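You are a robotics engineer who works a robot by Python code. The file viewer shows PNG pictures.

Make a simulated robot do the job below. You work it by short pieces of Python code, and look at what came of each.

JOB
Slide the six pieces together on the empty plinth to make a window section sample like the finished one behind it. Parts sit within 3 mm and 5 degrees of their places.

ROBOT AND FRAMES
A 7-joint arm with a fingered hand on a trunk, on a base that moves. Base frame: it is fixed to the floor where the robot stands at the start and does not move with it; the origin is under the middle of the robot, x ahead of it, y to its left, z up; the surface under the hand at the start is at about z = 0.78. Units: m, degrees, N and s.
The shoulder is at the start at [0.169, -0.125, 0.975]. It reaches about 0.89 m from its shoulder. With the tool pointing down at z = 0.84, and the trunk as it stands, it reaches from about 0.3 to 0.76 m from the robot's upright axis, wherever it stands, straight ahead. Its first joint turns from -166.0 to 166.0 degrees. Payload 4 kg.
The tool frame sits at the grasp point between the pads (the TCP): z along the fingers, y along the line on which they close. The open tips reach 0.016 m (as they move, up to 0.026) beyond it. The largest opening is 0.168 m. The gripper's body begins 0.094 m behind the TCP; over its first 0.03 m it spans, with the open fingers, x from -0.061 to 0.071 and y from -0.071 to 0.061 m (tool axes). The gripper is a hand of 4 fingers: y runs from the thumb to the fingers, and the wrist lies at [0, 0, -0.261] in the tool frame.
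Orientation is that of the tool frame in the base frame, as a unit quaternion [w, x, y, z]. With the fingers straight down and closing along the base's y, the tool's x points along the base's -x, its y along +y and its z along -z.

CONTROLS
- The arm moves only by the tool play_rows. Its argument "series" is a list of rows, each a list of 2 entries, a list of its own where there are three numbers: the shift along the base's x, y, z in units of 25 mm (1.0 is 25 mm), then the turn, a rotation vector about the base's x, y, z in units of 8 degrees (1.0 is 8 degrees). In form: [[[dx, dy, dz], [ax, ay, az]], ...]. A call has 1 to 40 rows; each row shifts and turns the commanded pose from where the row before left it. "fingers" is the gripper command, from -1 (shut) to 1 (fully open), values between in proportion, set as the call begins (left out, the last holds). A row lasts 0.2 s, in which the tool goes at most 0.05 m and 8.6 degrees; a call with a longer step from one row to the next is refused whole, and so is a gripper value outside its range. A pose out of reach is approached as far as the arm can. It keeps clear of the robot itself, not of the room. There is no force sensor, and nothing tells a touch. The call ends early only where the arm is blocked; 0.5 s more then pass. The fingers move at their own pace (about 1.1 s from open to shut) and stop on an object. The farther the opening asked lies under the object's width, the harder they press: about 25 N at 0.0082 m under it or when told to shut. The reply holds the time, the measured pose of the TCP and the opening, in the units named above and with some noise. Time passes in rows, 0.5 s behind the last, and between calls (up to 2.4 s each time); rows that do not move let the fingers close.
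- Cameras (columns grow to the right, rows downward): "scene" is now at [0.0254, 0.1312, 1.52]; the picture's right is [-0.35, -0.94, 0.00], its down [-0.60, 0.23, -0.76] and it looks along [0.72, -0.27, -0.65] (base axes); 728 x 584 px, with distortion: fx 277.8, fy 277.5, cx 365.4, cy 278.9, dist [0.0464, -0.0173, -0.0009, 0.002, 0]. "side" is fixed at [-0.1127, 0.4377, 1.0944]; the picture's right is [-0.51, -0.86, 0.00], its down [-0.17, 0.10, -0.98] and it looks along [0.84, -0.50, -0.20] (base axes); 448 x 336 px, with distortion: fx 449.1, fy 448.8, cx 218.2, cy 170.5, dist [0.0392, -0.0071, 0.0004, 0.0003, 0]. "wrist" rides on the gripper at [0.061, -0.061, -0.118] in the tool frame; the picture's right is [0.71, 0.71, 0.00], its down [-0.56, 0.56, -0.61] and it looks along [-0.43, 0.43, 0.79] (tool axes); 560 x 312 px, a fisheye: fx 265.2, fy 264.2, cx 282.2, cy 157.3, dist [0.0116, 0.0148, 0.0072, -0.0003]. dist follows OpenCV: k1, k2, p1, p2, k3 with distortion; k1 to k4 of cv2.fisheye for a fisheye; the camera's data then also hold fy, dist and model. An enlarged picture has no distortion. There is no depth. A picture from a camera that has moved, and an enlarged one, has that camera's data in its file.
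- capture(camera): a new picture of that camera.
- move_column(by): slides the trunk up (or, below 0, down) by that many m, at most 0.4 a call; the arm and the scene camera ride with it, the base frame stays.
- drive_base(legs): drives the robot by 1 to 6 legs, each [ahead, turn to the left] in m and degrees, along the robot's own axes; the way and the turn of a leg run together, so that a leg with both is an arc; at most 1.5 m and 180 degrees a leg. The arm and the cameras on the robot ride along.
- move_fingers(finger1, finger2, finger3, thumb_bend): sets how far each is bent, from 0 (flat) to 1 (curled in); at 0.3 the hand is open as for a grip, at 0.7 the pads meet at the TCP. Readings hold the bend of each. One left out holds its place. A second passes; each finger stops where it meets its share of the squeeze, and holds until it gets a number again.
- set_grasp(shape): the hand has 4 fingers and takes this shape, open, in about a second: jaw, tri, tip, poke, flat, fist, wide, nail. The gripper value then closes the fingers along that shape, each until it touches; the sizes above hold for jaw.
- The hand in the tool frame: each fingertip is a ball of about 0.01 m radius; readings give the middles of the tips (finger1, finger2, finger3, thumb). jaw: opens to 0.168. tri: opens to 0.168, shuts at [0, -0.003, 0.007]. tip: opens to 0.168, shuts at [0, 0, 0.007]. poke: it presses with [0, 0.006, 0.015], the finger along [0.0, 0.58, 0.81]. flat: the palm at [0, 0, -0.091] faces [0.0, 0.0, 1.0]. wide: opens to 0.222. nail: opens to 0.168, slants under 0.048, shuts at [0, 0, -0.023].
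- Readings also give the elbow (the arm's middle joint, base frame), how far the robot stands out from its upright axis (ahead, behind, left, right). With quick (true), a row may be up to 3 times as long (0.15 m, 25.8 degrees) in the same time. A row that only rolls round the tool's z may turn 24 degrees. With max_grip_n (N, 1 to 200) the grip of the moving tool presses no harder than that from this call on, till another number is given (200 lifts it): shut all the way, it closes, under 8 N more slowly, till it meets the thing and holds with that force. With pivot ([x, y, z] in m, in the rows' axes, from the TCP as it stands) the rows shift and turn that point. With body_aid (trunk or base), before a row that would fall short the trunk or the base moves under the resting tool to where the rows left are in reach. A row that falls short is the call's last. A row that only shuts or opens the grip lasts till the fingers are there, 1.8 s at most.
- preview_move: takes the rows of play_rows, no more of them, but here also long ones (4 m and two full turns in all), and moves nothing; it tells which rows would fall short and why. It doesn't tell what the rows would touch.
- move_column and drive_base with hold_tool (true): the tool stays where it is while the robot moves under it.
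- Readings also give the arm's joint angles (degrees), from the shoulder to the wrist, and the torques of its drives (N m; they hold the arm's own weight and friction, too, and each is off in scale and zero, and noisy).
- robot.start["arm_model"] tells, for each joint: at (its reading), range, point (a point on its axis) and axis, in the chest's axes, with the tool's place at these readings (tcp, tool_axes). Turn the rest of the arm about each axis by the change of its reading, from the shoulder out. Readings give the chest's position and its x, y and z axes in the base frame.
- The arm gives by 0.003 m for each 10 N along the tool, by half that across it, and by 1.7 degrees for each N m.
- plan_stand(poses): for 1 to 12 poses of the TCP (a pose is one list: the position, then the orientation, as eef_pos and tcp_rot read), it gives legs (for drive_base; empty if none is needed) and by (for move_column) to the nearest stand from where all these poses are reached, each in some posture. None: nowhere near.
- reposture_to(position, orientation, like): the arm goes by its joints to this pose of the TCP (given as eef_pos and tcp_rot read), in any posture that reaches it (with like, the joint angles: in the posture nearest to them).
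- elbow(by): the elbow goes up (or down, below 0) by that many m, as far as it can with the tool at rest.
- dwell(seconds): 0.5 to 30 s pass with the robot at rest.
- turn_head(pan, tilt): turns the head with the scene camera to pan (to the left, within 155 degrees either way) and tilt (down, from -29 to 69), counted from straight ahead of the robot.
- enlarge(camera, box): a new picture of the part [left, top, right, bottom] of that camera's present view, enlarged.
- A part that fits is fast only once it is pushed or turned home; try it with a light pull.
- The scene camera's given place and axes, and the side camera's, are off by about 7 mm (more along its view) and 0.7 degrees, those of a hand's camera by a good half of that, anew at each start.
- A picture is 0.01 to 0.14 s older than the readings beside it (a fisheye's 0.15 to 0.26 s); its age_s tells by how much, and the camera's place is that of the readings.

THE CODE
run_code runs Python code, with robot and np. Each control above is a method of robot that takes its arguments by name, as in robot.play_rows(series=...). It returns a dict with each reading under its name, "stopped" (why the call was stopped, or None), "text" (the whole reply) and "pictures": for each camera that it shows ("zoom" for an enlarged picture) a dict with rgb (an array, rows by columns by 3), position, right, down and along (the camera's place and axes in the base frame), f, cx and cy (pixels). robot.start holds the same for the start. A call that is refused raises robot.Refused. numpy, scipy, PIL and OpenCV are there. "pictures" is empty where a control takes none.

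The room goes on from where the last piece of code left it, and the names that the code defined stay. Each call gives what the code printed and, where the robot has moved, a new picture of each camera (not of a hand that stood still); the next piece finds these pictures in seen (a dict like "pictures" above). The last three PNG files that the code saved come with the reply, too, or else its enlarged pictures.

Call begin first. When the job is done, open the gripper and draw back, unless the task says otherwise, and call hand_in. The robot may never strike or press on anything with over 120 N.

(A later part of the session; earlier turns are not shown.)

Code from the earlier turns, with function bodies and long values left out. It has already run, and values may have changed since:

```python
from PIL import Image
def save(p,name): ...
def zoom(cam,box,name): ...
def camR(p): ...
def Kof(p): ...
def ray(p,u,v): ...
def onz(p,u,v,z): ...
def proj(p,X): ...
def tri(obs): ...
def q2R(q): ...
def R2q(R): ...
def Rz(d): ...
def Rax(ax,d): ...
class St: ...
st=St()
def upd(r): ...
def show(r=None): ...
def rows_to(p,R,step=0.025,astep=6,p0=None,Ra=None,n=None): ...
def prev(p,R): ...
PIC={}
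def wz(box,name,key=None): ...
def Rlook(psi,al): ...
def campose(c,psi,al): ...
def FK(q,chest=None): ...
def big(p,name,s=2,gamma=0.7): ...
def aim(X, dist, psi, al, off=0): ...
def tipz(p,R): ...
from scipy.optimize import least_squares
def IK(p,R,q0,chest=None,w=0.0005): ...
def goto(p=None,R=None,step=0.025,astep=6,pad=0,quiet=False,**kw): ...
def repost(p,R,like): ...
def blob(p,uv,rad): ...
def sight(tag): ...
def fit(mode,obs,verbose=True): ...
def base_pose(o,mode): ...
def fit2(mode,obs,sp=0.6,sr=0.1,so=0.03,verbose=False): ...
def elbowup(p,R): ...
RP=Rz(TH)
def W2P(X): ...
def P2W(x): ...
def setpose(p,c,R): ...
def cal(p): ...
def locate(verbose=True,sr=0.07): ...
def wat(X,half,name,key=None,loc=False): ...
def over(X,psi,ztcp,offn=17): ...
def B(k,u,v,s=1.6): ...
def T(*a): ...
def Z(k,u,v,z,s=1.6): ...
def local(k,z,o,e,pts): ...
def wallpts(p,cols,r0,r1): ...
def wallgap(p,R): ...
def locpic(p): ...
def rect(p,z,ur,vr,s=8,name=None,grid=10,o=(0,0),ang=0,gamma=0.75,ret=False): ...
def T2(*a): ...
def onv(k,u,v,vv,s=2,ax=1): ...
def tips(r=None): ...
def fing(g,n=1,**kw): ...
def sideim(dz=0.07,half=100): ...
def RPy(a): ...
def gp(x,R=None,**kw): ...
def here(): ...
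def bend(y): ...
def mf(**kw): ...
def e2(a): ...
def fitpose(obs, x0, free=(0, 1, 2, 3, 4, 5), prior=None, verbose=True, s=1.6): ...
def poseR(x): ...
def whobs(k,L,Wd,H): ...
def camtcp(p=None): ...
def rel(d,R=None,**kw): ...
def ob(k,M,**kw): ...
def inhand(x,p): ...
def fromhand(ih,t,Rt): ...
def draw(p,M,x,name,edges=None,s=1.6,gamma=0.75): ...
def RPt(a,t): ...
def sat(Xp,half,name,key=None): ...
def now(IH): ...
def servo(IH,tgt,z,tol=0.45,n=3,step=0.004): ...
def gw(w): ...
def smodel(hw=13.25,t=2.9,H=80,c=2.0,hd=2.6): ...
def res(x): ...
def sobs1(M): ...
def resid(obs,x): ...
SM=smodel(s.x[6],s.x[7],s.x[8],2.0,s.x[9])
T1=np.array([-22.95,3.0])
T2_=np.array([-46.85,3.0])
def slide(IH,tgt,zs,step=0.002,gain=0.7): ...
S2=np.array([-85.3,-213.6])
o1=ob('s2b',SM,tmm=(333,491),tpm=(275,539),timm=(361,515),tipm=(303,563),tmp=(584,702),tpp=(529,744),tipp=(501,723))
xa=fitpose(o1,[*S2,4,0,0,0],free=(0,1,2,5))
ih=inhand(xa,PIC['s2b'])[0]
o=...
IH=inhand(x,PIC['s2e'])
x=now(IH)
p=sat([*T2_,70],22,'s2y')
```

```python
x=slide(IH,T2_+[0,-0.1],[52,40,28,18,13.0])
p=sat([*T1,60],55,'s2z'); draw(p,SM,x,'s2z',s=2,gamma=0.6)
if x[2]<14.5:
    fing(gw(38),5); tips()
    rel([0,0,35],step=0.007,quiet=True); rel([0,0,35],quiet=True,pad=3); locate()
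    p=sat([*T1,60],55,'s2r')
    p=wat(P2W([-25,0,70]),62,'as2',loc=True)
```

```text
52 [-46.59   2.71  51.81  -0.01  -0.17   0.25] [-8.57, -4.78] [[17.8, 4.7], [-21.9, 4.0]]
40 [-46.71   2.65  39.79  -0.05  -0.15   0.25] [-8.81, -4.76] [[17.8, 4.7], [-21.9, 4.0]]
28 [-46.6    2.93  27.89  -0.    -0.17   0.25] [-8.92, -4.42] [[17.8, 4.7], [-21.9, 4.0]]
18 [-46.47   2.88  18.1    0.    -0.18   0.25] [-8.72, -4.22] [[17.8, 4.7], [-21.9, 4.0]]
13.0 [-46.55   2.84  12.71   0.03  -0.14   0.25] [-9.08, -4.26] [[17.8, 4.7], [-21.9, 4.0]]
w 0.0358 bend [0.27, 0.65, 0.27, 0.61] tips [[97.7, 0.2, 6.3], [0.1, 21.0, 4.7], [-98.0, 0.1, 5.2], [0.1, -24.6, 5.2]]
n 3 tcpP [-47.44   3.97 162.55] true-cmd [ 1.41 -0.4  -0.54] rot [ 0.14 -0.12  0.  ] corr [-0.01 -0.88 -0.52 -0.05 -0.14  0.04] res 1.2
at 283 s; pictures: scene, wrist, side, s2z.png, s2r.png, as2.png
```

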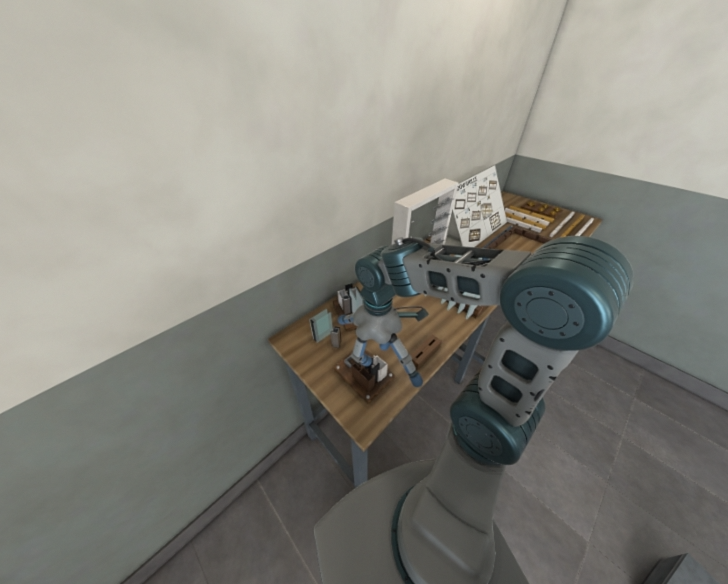

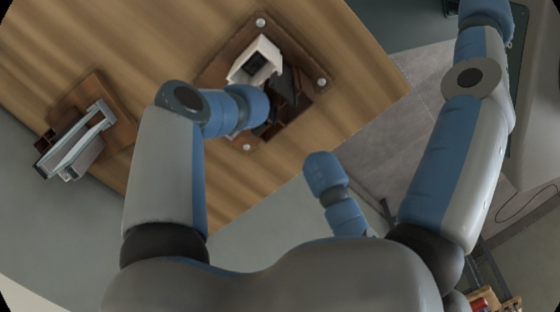

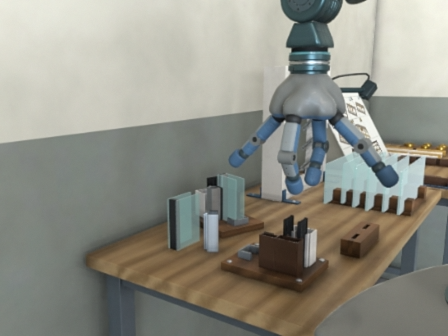

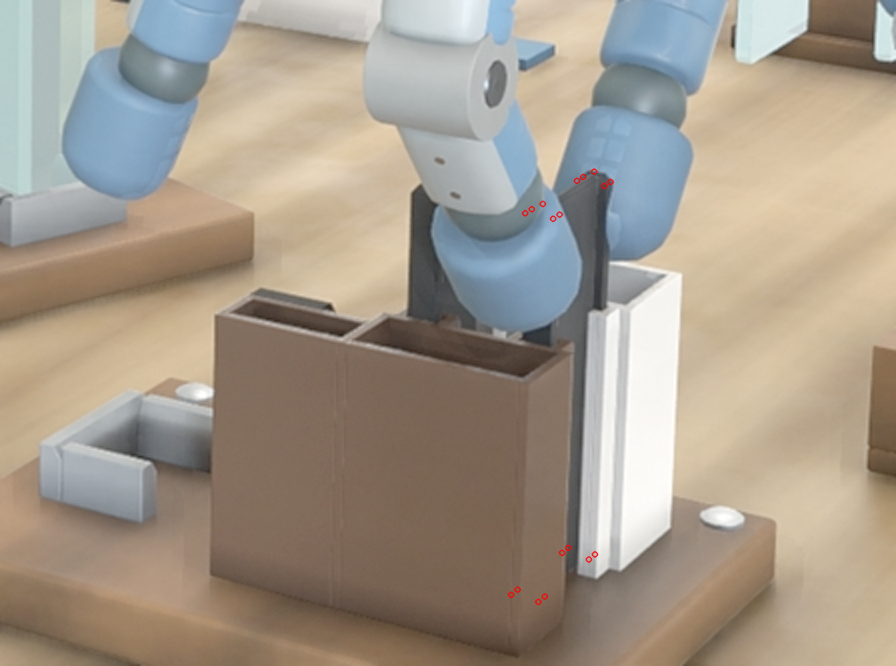

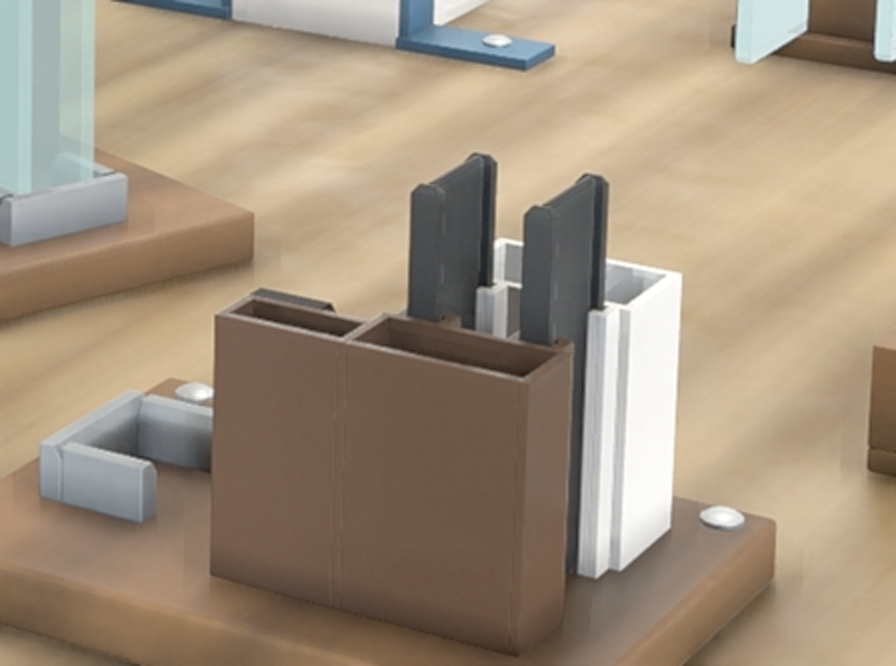

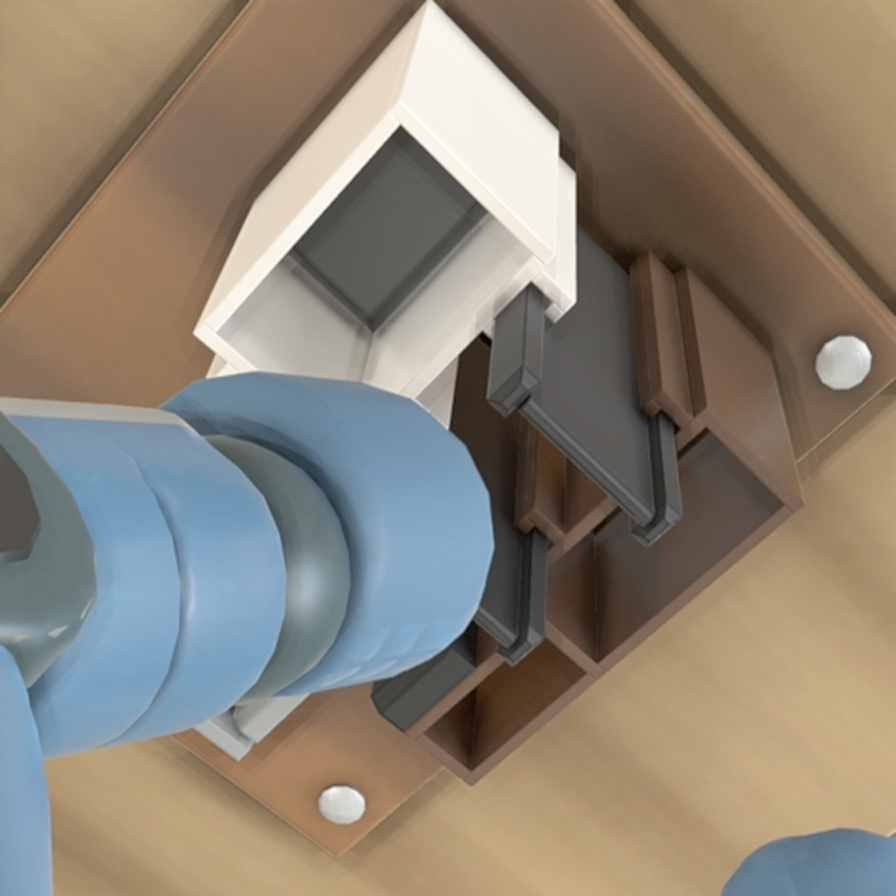

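```python
k='w2bL'
def Zs(u,v,z): return Z(k,u,v,z,s=2)[:2]
# scale the heights so that the white is 40 x 26 mm, then align on its corners
for z in (66,67,68,69):
    A,D,C=Zs(79,193,z),Zs(211,675,z),Zs(480,607,z); print(z,np.linalg.norm(A-D).round(2),np.linalg.norm(C-D).round(2))
zs_=67.3
A,D=Zs(79,193,zs_),Zs(211,675,zs_); e=(D-A)/np.linalg.norm(D-A); ang=np.degrees(np.arctan2(e[1],e[0])); Rs=Rz(ang)[:2,:2]; so=A-Rs@np.array([-54.83,-36.9]); print(ang,so)
def S2P(u,v,z): return (Rs.T@(Zs(u,v,z)-so)).round(2)
print('bead',[S2P(*q,85.0) for q in [(203,748),(268,984),(493,926),(436,688),(537,918),(561,911)]])
print('glass',[S2P(*q,107.5) for q in [(502,633),(803,556)]])
print('brown',[S2P(*q,zs_) for q in [(1046,782),(902,818)]])
im=np.hstack([rect(PIC['w2aL'],z,(-60,66),(-42,42),6,grid=10,o=so,ang=ang,gamma=0.6) for z in (67.3,107.5)]); Image.fromarray(im).save('a.png')
print([Z('as1',*q,z).round(2) for q,z in [((185,451),14),((288,451),14),((159,603),65),((277,605),65)]])
```

```text
66 40.38 26.0
67 40.22 25.9
68 40.07 25.8
69 39.91 25.7
158.83932057332558 [ 203.5691 -146.5133]
bead [array([ -7.91, -36.74]), array([ 12.52, -36.78]), array([ 12.37, -15.73]), array([ -7.89, -15.61]), array([ 12.62, -11.72]), array([12.54, -9.49])]
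glass [array([-9.48, -8.06]), array([-9.4 , 16.02])]
brown [array([12.52, 37.21]), array([12.52, 23.34])]
[array([12.16, 16.39, 14.  ]), array([-4.05, 16.34, 14.  ]), array([11.66, 15.37, 65.  ]), array([-4.12, 15.62, 65.  ])]
at 283 s; pictures: a.png
```

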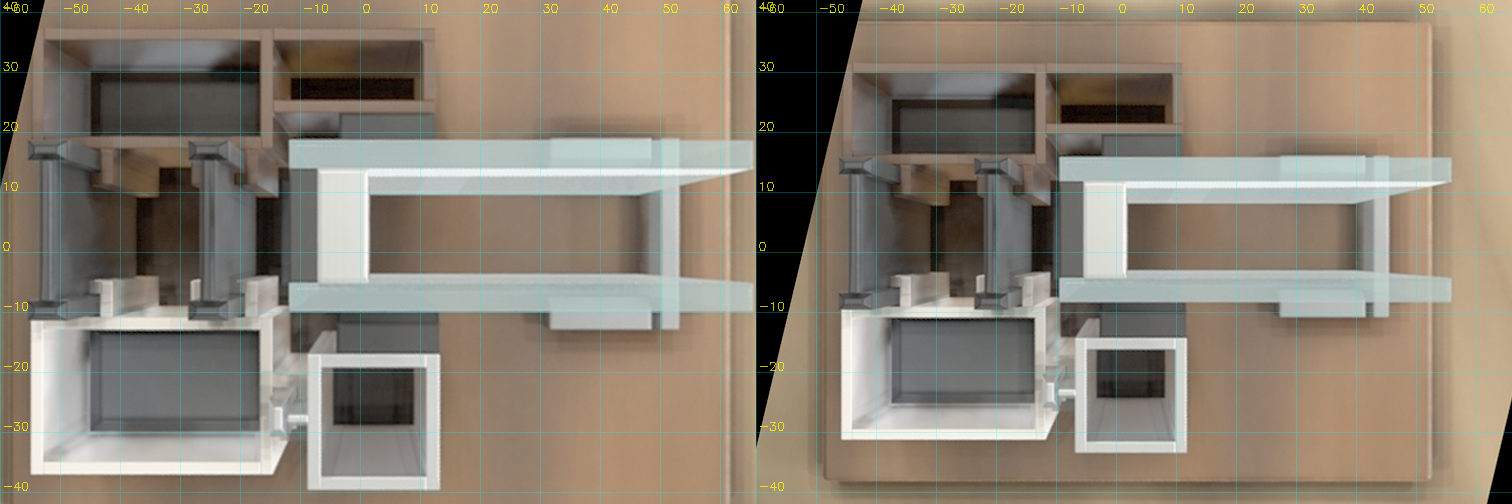

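```python
gp([0,10,190],RPy(-91.5),astep=8,quiet=True)
mf(finger2=0.55,thumb_bend=0.55,finger1=0,finger3=1)
for i in range(7):
    if st.r['bend'][2]>0.97: break
    mf(finger1=0,finger3=1)
mf(finger2=bend(33),thumb_bend=bend(33))
GC=np.array([196.5,-1.1]); GG=GC+5.5*e2(88.5)
gp([GG[0]-2.5,GG[1]-1,180],quiet=True)
rel([0,0,-50],step=0.012,pad=3); print(camtcp()[0])
p=wat(P2W([*GC,70]),85,'g2')
p=sat([*GC,70],60,'g2s')
```

```text
w 0.1219 bend [0.0, 0.55, 0.36, 0.55] tips [[128.8, 0.1, -17.0], [0.0, 41.1, 5.7], [-79.6, 0.4, 11.7], [-0.3, -40.9, 6.6]]
w 0.1219 bend [0.0, 0.55, 0.62, 0.55] tips [[128.8, 0.1, -17.0], [0.0, 41.1, 5.7], [-24.0, 0.3, 10.3], [-0.3, -40.9, 6.6]]
w 0.1219 bend [0.0, 0.55, 0.86, 0.55] tips [[128.8, 0.1, -17.0], [0.0, 41.1, 5.7], [20.0, 0.6, -19.9], [-0.3, -40.9, 6.6]]
w 0.1219 bend [0.0, 0.55, 0.95, 0.55] tips [[128.8, 0.1, -17.0], [0.0, 41.1, 5.7], [23.6, -0.1, -39.9], [-0.3, -40.9, 6.6]]
w 0.1219 bend [0.0, 0.55, 1.0, 0.55] tips [[128.8, 0.1, -17.0], [0.0, 41.1, 5.7], [22.4, 0.2, -52.2], [-0.3, -40.9, 6.6]]
w 0.1204 bend [0.0, 0.58, 1.0, 0.58] tips [[128.8, 0.1, -17.0], [0.3, 34.9, 6.6], [24.5, -0.1, -52.1], [-0.3, -33.8, 7.2]]
t 297.3 pos [0.6251 0.0776 0.9083] err mm [ 2.7546  1.5659 -1.2   ] rot err [-0.19  0.13  0.23] w 0.1204 stopped None
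  J [30.7, -51.9, 34.2, 79.5, 0.3, 66.4, -2.4] tq [0.82, 0.13, -17.69, -5.15, -0.09, 0.09, 0.04] chest [-0.0002, 0.0003, 1.0553]
[198.3712   5.4393 128.7533]
at 297 s; pictures: scene, wrist, side, g2.png, g2s.png
```

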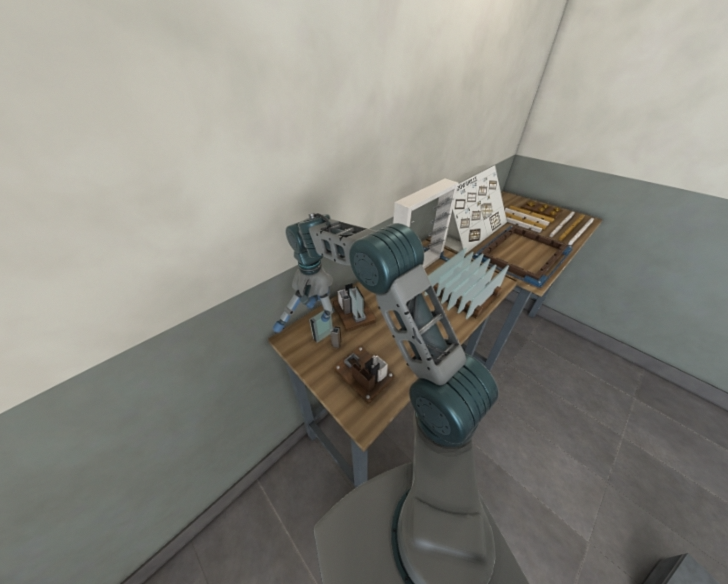

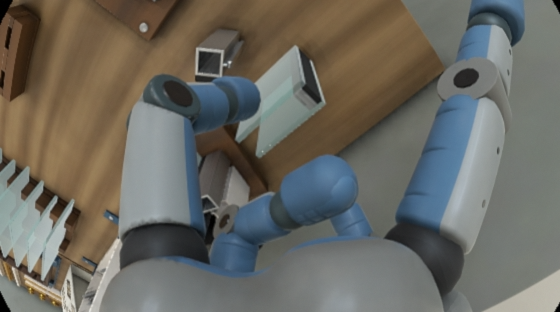

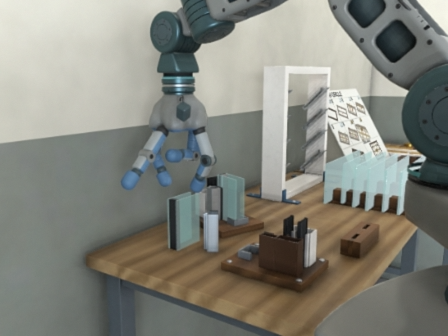

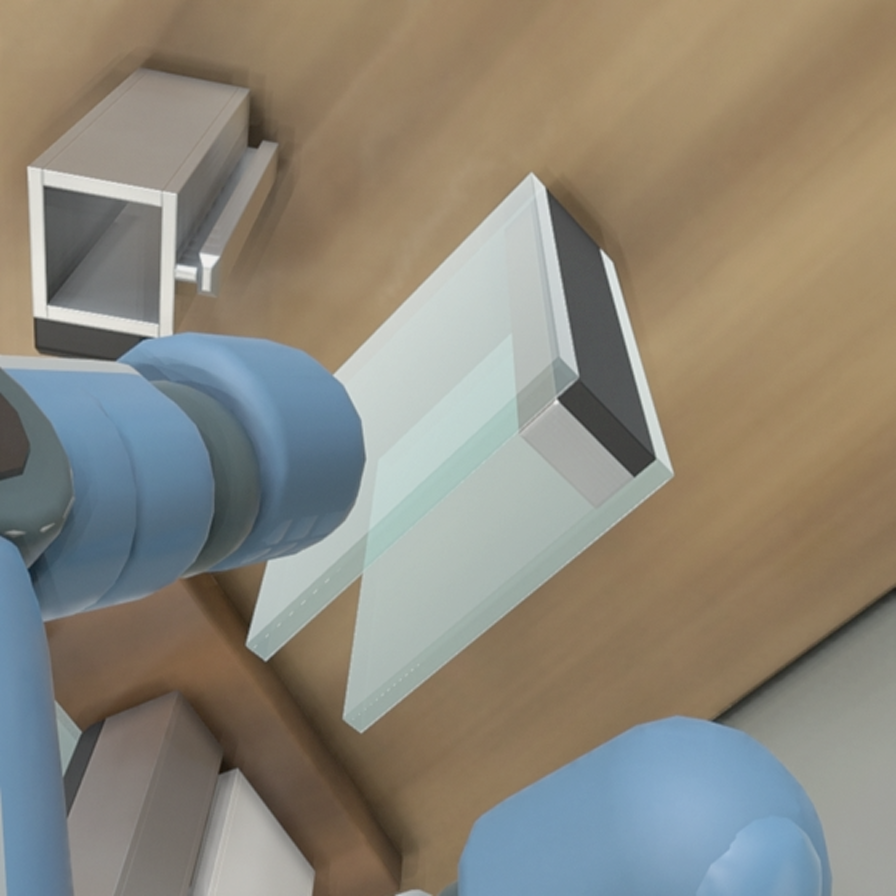

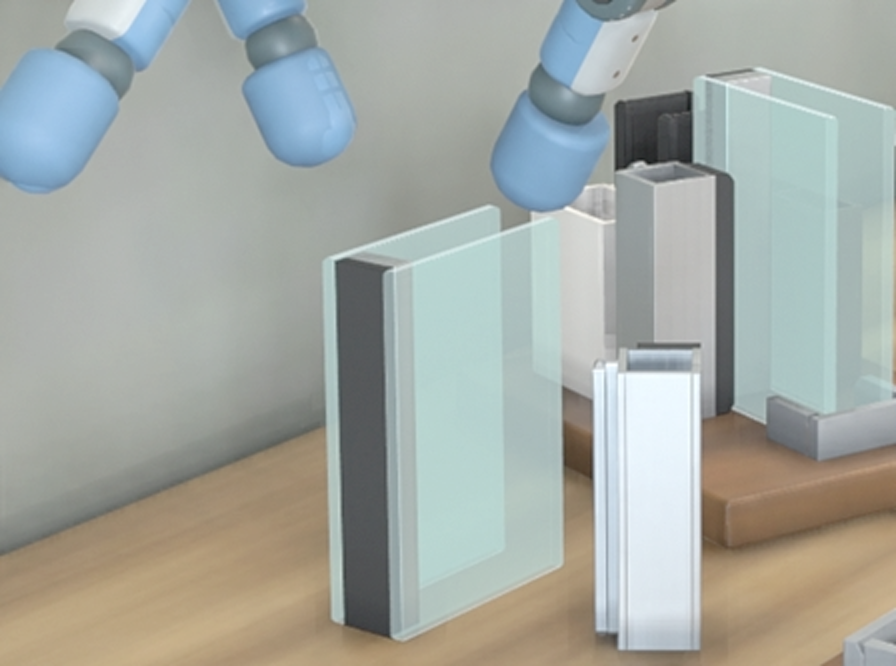

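```python
def gmodel(L=32.4,w=12,H=95,c=1.2):
    M={}
    for nx,sx in (('s',-1),('o',1)):
        for ny,sy in (('m',-1),('p',1)):
            M['t'+nx+ny]=(sx*L,sy*w,H-c); M['b'+nx+ny]=(sx*L,sy*w,c); M['ti'+nx+ny]=(sx*L,sy*(w-4),H-(0 if nx=='s' else c)); M['bi'+nx+ny]=(sx*L,sy*(w-4),0 if nx=='s' else c)
    return M
GM=gmodel()
def go2(M): return ob('g2',M,tism=(580,376),tisp=(657,459),tsp=(674,474),tom=(246,646),tiom=(266,661),tiop=(343,717),top=(361,733),bsm=(531,172),bisp=(601,249))
x=fitpose(go2(GM),[*GC,0,0,0,-91.5],free=(0,1,2,5))
s=least_squares(lambda y: resid(go2(gmodel(y[3],y[4],y[5])),np.array([y[0],y[1],0.3,0,0,y[2]])),[*GC,-91.5,32.4,12,95]); print(s.x.round(2),np.linalg.norm(s.fun.reshape(-1,2),axis=1).round(2))
t,Rt=camtcp(PIC['g2']); g=x[:3]+poseR(x)@[-5.5,0,0]; d=g-t; print(d)
rel([d[0],d[1],-15],quiet=True); rel([0,0,87-t[2]+15],step=0.007,pad=3); print(camtcp()[0])
p=wat(P2W([*GC,70]),95,'g3')
p=sat([*GC,70],60,'g3s')
```

```text
pose [196.71  -0.87   0.62   0.     0.   -91.16] res [0.36 0.07 0.11 0.18 0.13 0.25 0.13 0.14 0.33]
[196.93  -1.13 -91.09  32.58  12.06  94.68] [0.27 0.14 0.17 0.18 0.15 0.27 0.12 0.22 0.18]
[  -1.546    -0.8123 -128.1299]
t 299.5 pos [0.6249 0.0769 0.8657] err mm [ 3.6238  2.2467 -2.0467] rot err [-0.19  0.13  0.23] w 0.1204 stopped None
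  J [31.4, -52.7, 37.7, 82.7, 0.3, 59.8, -2.3] tq [0.83, -0.04, -17.86, -4.99, -0.07, 0.08, 0.01] chest [-0.0002, 0.0003, 1.0553]
[196.7228   4.6238  86.8326]
at 300 s; pictures: scene, wrist, side, g3.png, g3s.png
```

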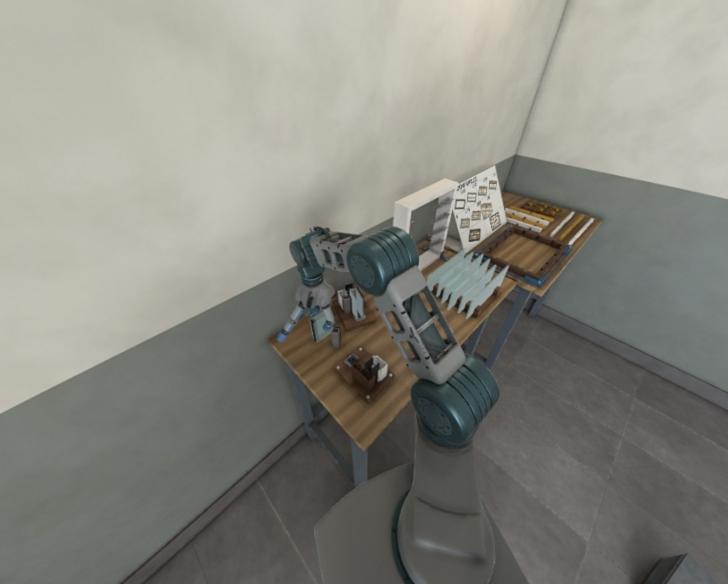

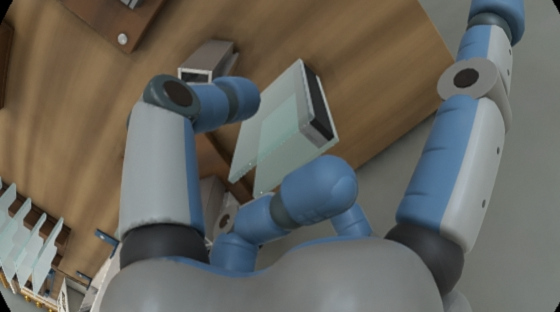

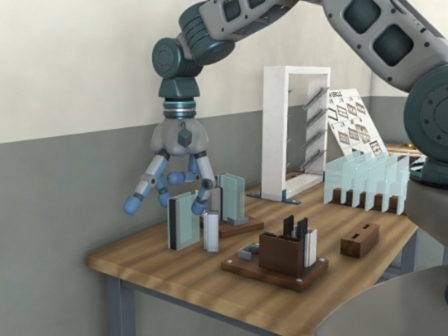

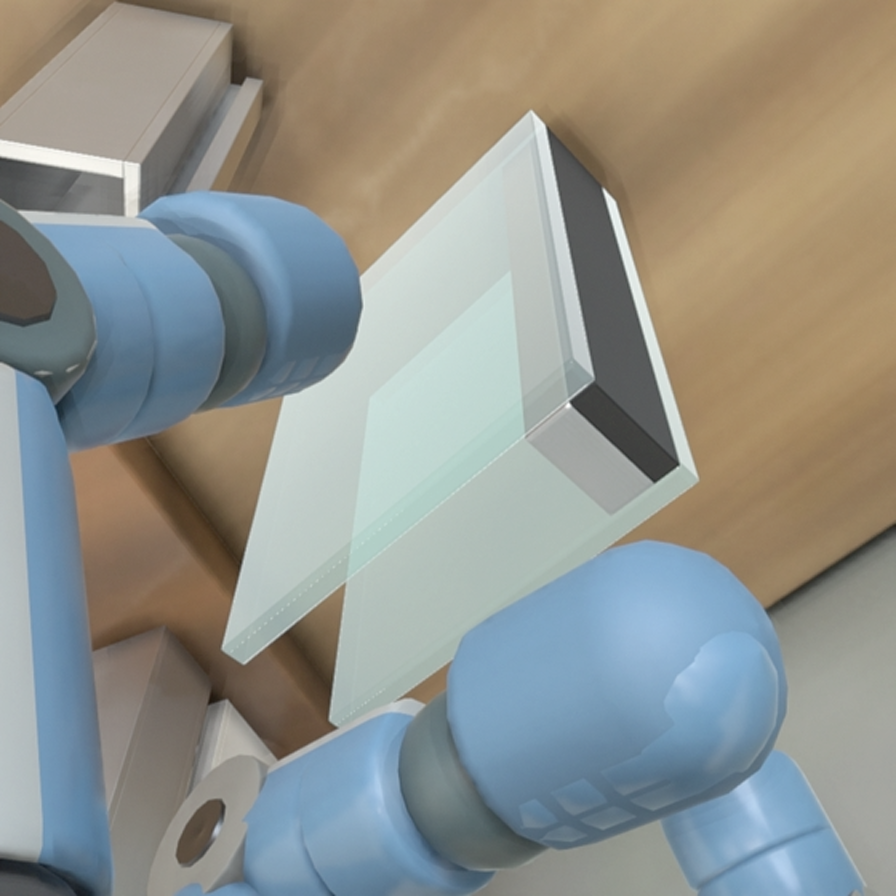

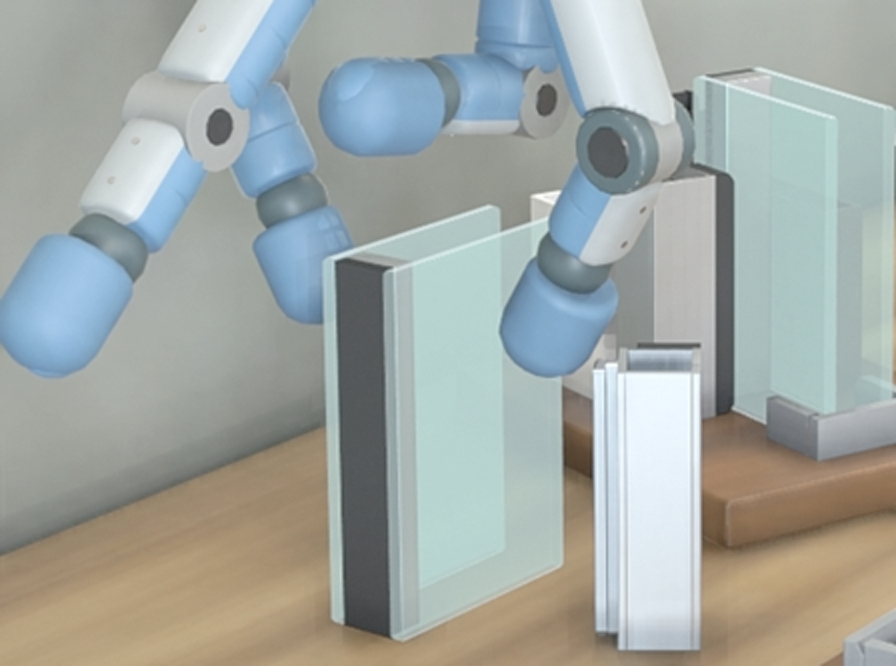

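```python
GM=gmodel(32.5,12.03,94.8)
x=fitpose(ob('g3',GM,tism=(595,380),tisp=(679,463),tsp=(699,480),tom=(222,648),tiom=(243,665),tiop=(329,719),bsm=(531,110),bisp=(602,187)),[*GC,0,0,0,-91.5],free=(0,1,2,5)); print(inhand(x,PIC['g3'])[0])
mf(finger2=0.622,thumb_bend=0.622)
mf(finger2=0.645,thumb_bend=0.645)
mf(finger2=0.678,thumb_bend=0.657); upd(robot.dwell(seconds=0.8)); tips()
p=wat(P2W([*GC,70]),95,'g4')
rel([0,0,10],step=0.003,pad=3); tips()
p=wat(P2W([*GC,80]),95,'g5')
p=sat([*GC,70],60,'g5s')
```

```text
pose [196.98  -1.6    0.26   0.     0.   -91.07] res [0.15 0.25 0.27 0.17 0.25 0.1  0.2  0.06]
[-6.1222  0.5698 86.5773]
w 0.1184 bend [0.0, 0.62, 1.0, 0.62] tips [[128.8, 0.1, -17.0], [-0.2, 26.8, 6.9], [24.5, -0.1, -52.1], [0.2, -25.9, 7.3]]
w 0.1177 bend [0.0, 0.64, 1.0, 0.64] tips [[128.8, 0.1, -17.0], [1.0, 21.4, 6.6], [24.5, -0.1, -52.1], [-0.3, -22.2, 6.2]]
w 0.1176 bend [0.0, 0.66, 1.0, 0.66] tips [[128.8, 0.1, -17.0], [0.1, 17.5, 7.7], [24.5, -0.1, -52.1], [-1.0, -21.2, 7.8]]
w 0.1176 bend [0.0, 0.66, 1.0, 0.66] tips [[128.8, 0.1, -17.0], [0.1, 17.5, 7.7], [24.5, -0.1, -52.1], [0.5, -20.0, 6.1]]
t 304.7 pos [0.6238 0.076  0.8755] err mm [ 2.5238  1.3467 -2.2467] rot err [-0.19  0.13  0.23] w 0.1176 stopped None
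  J [31.2, -52.4, 36.6, 82.3, 0.3, 61.3, -2.3] tq [0.68, -0.04, -17.92, -5.42, -0.03, 0.08, 0.02] chest [-0.0002, 0.0003, 1.0553]
w 0.1176 bend [0.0, 0.65, 1.0, 0.66] tips [[128.8, 0.1, -17.0], [0.1, 17.5, 7.7], [24.5, -0.1, -52.1], [0.5, -20.0, 6.1]]
at 305 s; pictures: scene, wrist, side, g4.png, g5.png, g5s.png
```

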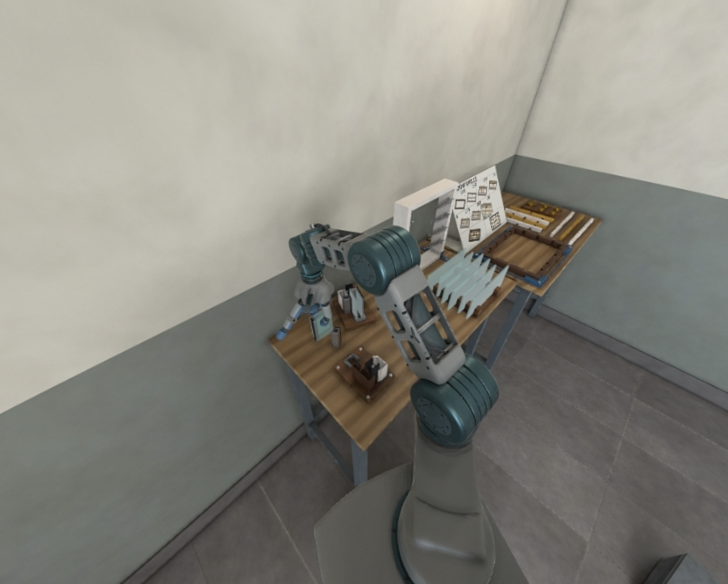

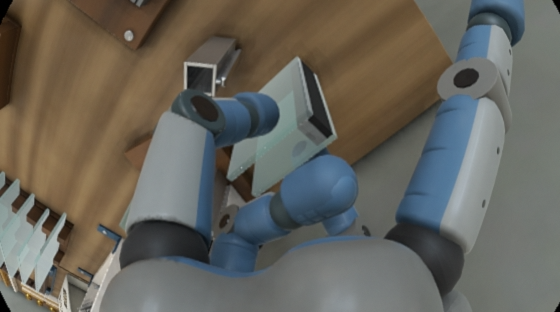

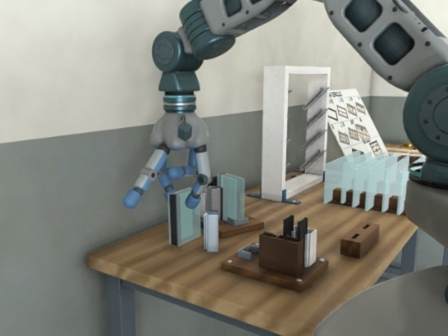

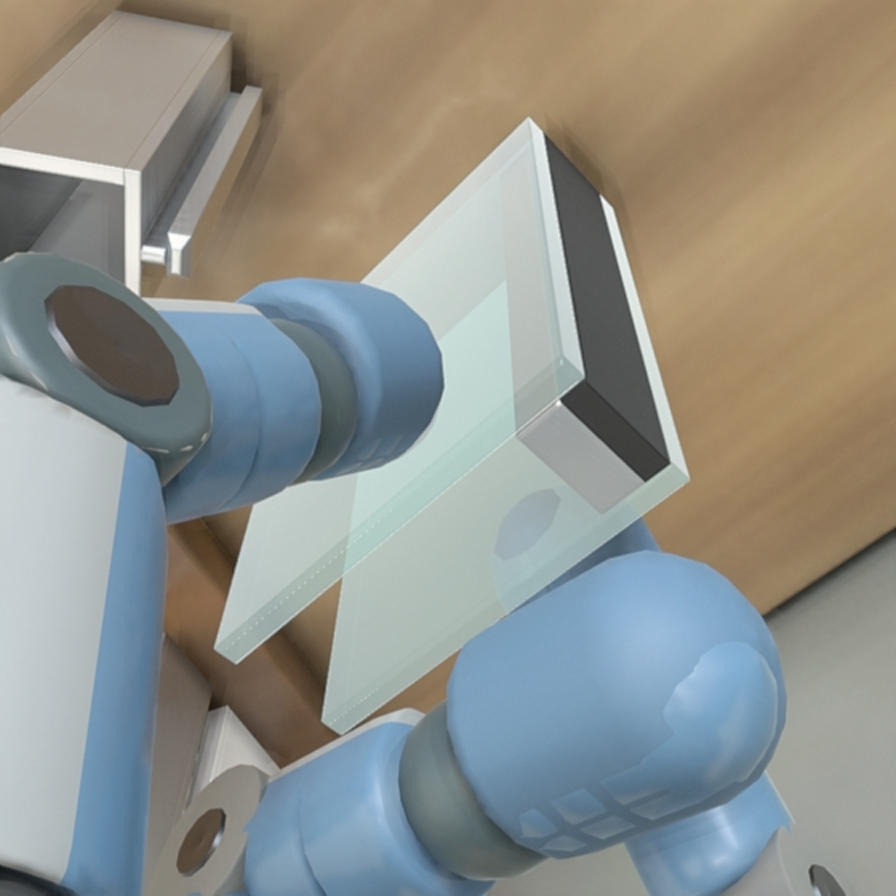

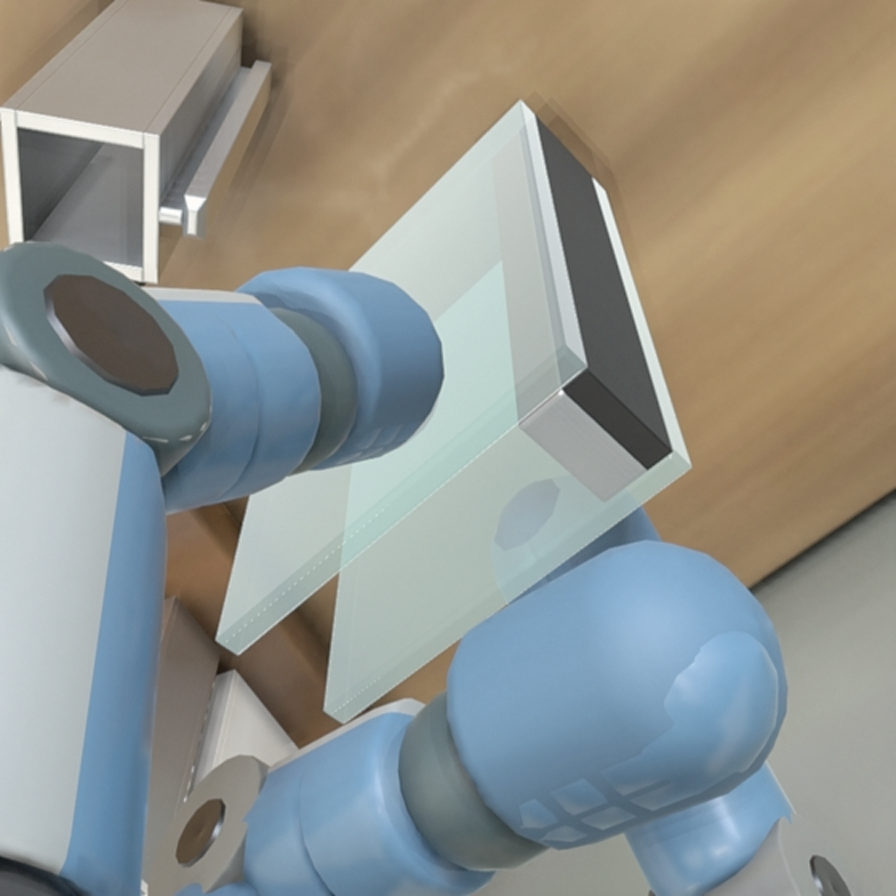

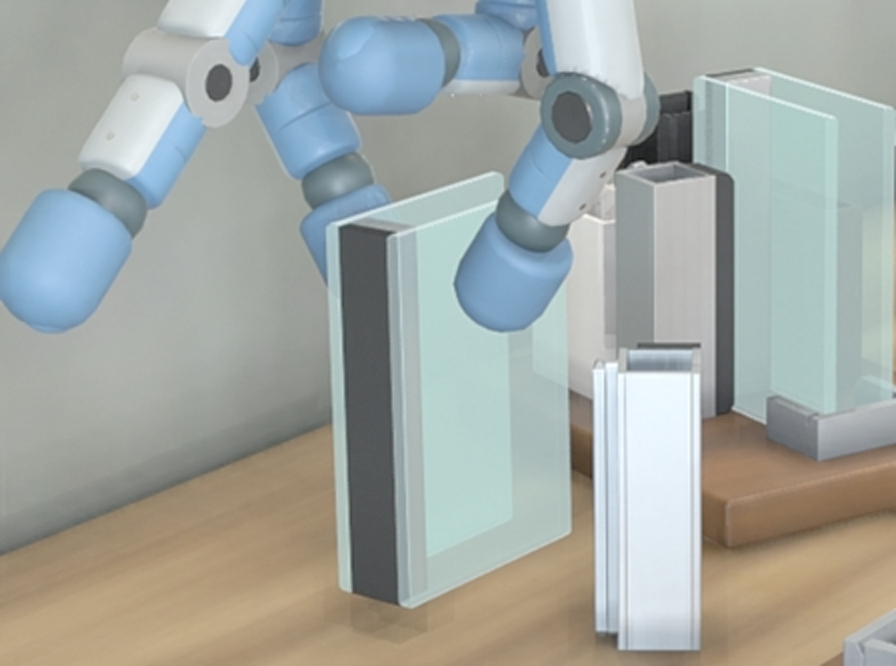

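```python
x=fitpose(ob('g5',GM,tism=(585,369),tisp=(671,450),tsp=(692,466),tom=(216,637),tiom=(238,655),tiop=(323,710),bsm=(520,99),bisp=(592,176)),[*GC,9,0,0,-91.5]); IH=inhand(x,PIC['g5']); print(IH[0])
rel([0,0,98],step=0.008,quiet=True); tips()
gp([15,4,194],RPy(0),step=0.012,astep=5,pad=3); tips()
locate(); GT=np.array([23.0,3.5]); x=now(IH); print(x.round(2))
p=wat(P2W([*GT,160]),95,'g6',loc=True); draw(p,GM,x,'g6')
p=sat([*GT,130],75,'g6s'); draw(p,GM,x,'g6s',s=2)
```

```text
pose [193.84  -0.93  10.35  -0.07   0.64 -91.01] res [0.08 0.19 0.23 0.32 0.19 0.15 0.13 0.11]
[-6.2785 -1.7997 87.8061]
w 0.1176 bend [0.0, 0.65, 1.0, 0.66] tips [[128.8, 0.1, -17.0], [0.1, 17.5, 7.7], [24.5, -0.1, -52.1], [0.5, -20.0, 6.1]]
t 312.1 pos [0.4627 0.0047 0.9713] err mm [ 3.5791  2.4945 -2.2   ] rot err [-0.36  0.04  0.29] w 0.1174 stopped None
  J [51.8, -76.3, 4.0, 109.6, 0.5, 66.6, -90.8] tq [0.39, 0.34, -10.54, -5.67, -0.02, 0.14, 0.07] chest [-0.0003, 0.0003, 1.055]
w 0.1174 bend [0.0, 0.65, 1.0, 0.66] tips [[128.8, 0.1, -17.0], [0.1, 17.5, 7.7], [24.5, -0.1, -52.1], [0.5, -20.0, 6.1]]
n 2 tcpP [ 20.02   5.35 191.23] true-cmd [ 3.52  0.1  -2.27] rot [-0.22  0.16  0.48] corr [-0.09 -0.35 -0.46 -0.06 -0.03  0.2 ] res 0.4
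[ 26.07   3.27 103.4   -0.75   0.13   0.67]
at 312 s; pictures: scene, wrist, side, g6.png, g6s.png
```

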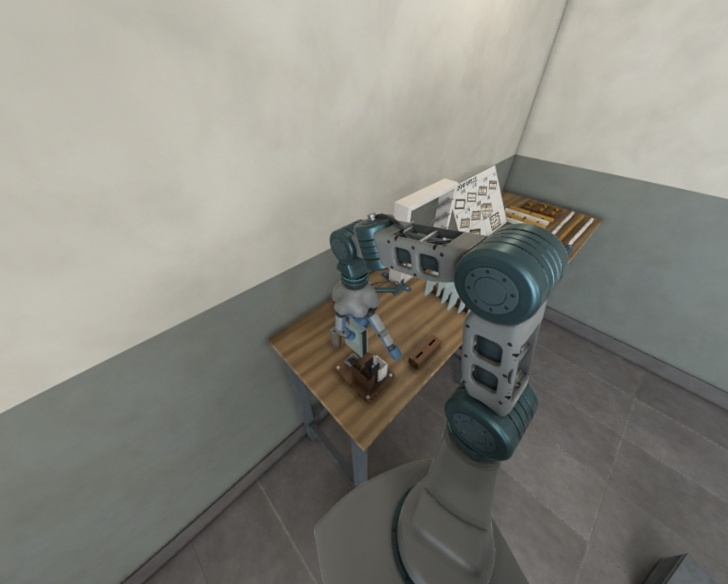

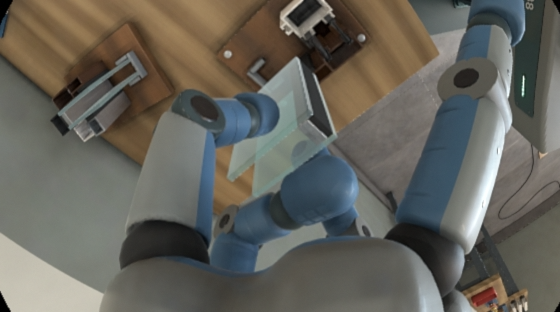

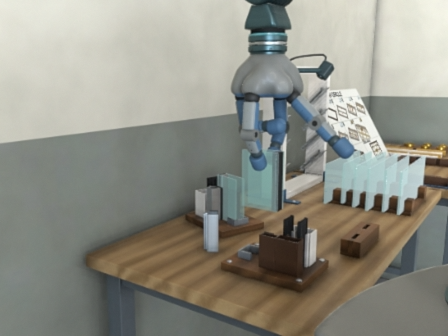

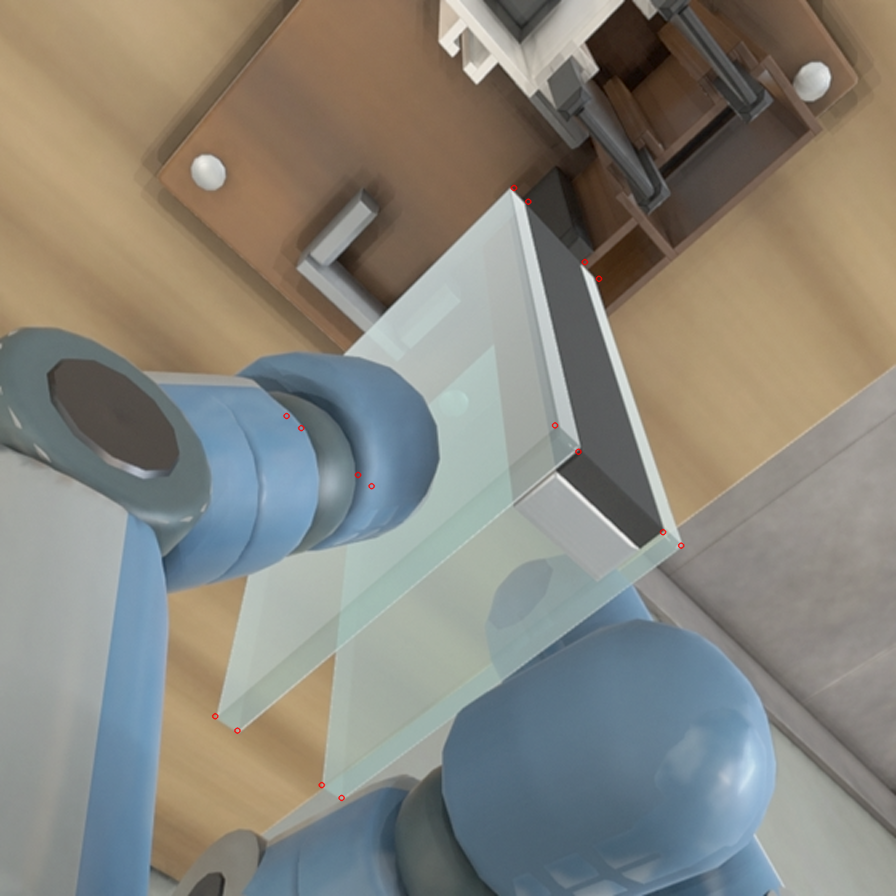

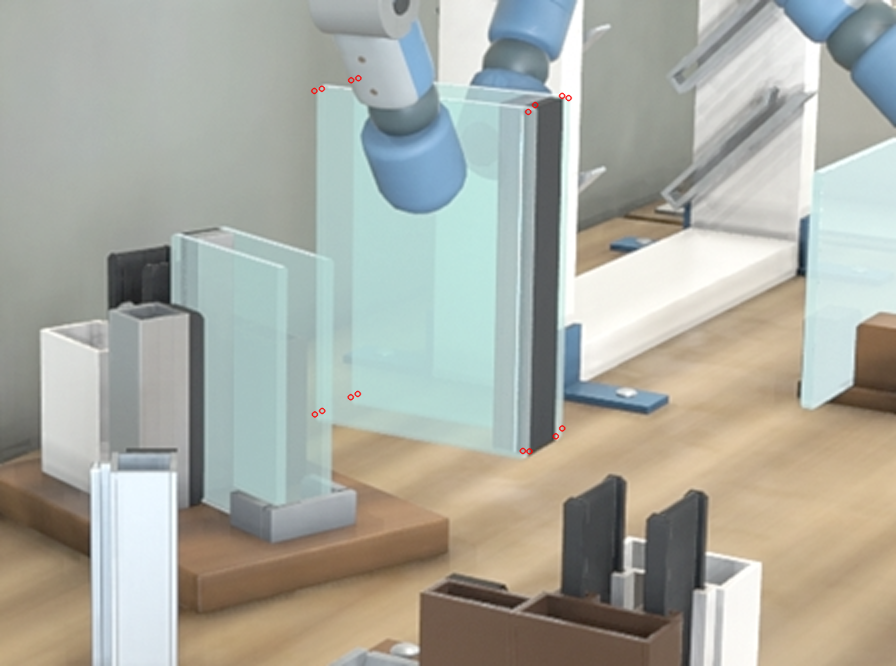

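```python
def straighten(IH,yaw=0):
    x=now(IH); Rw=RP@(Rz(yaw)@poseR(x).T)@RP.T
    goto(R=Rw@st.R,pad=2,quiet=True); x=now(IH); print('straight',x.round(2)); return x
straighten(IH)
x=servo(IH,[23,3.0],73,tol=0.5,n=3,step=0.006)
p=wat(P2W([*GT,130]),95,'g7',loc=True); draw(p,GM,x,'g7')
p=sat([*GT,110],62,'g7s'); draw(p,GM,x,'g7s',s=2)
p=wat(P2W([-5,5,73]),30,'g8',loc=True); draw(p,GM,x,'g8',gamma=0.6)
```

```text
straight [ 25.5    3.35 104.11   0.16   0.02  -0.13]
  at [ 25.5    3.36 104.13   0.16   0.02  -0.12]
  at [22.35  4.48 73.01  0.18 -0.07 -0.18]
  at [23.47  3.4  72.41  0.26  0.06 -0.16]
at 315 s; pictures: scene, wrist, side, g7.png, g7s.png, g8.png
```

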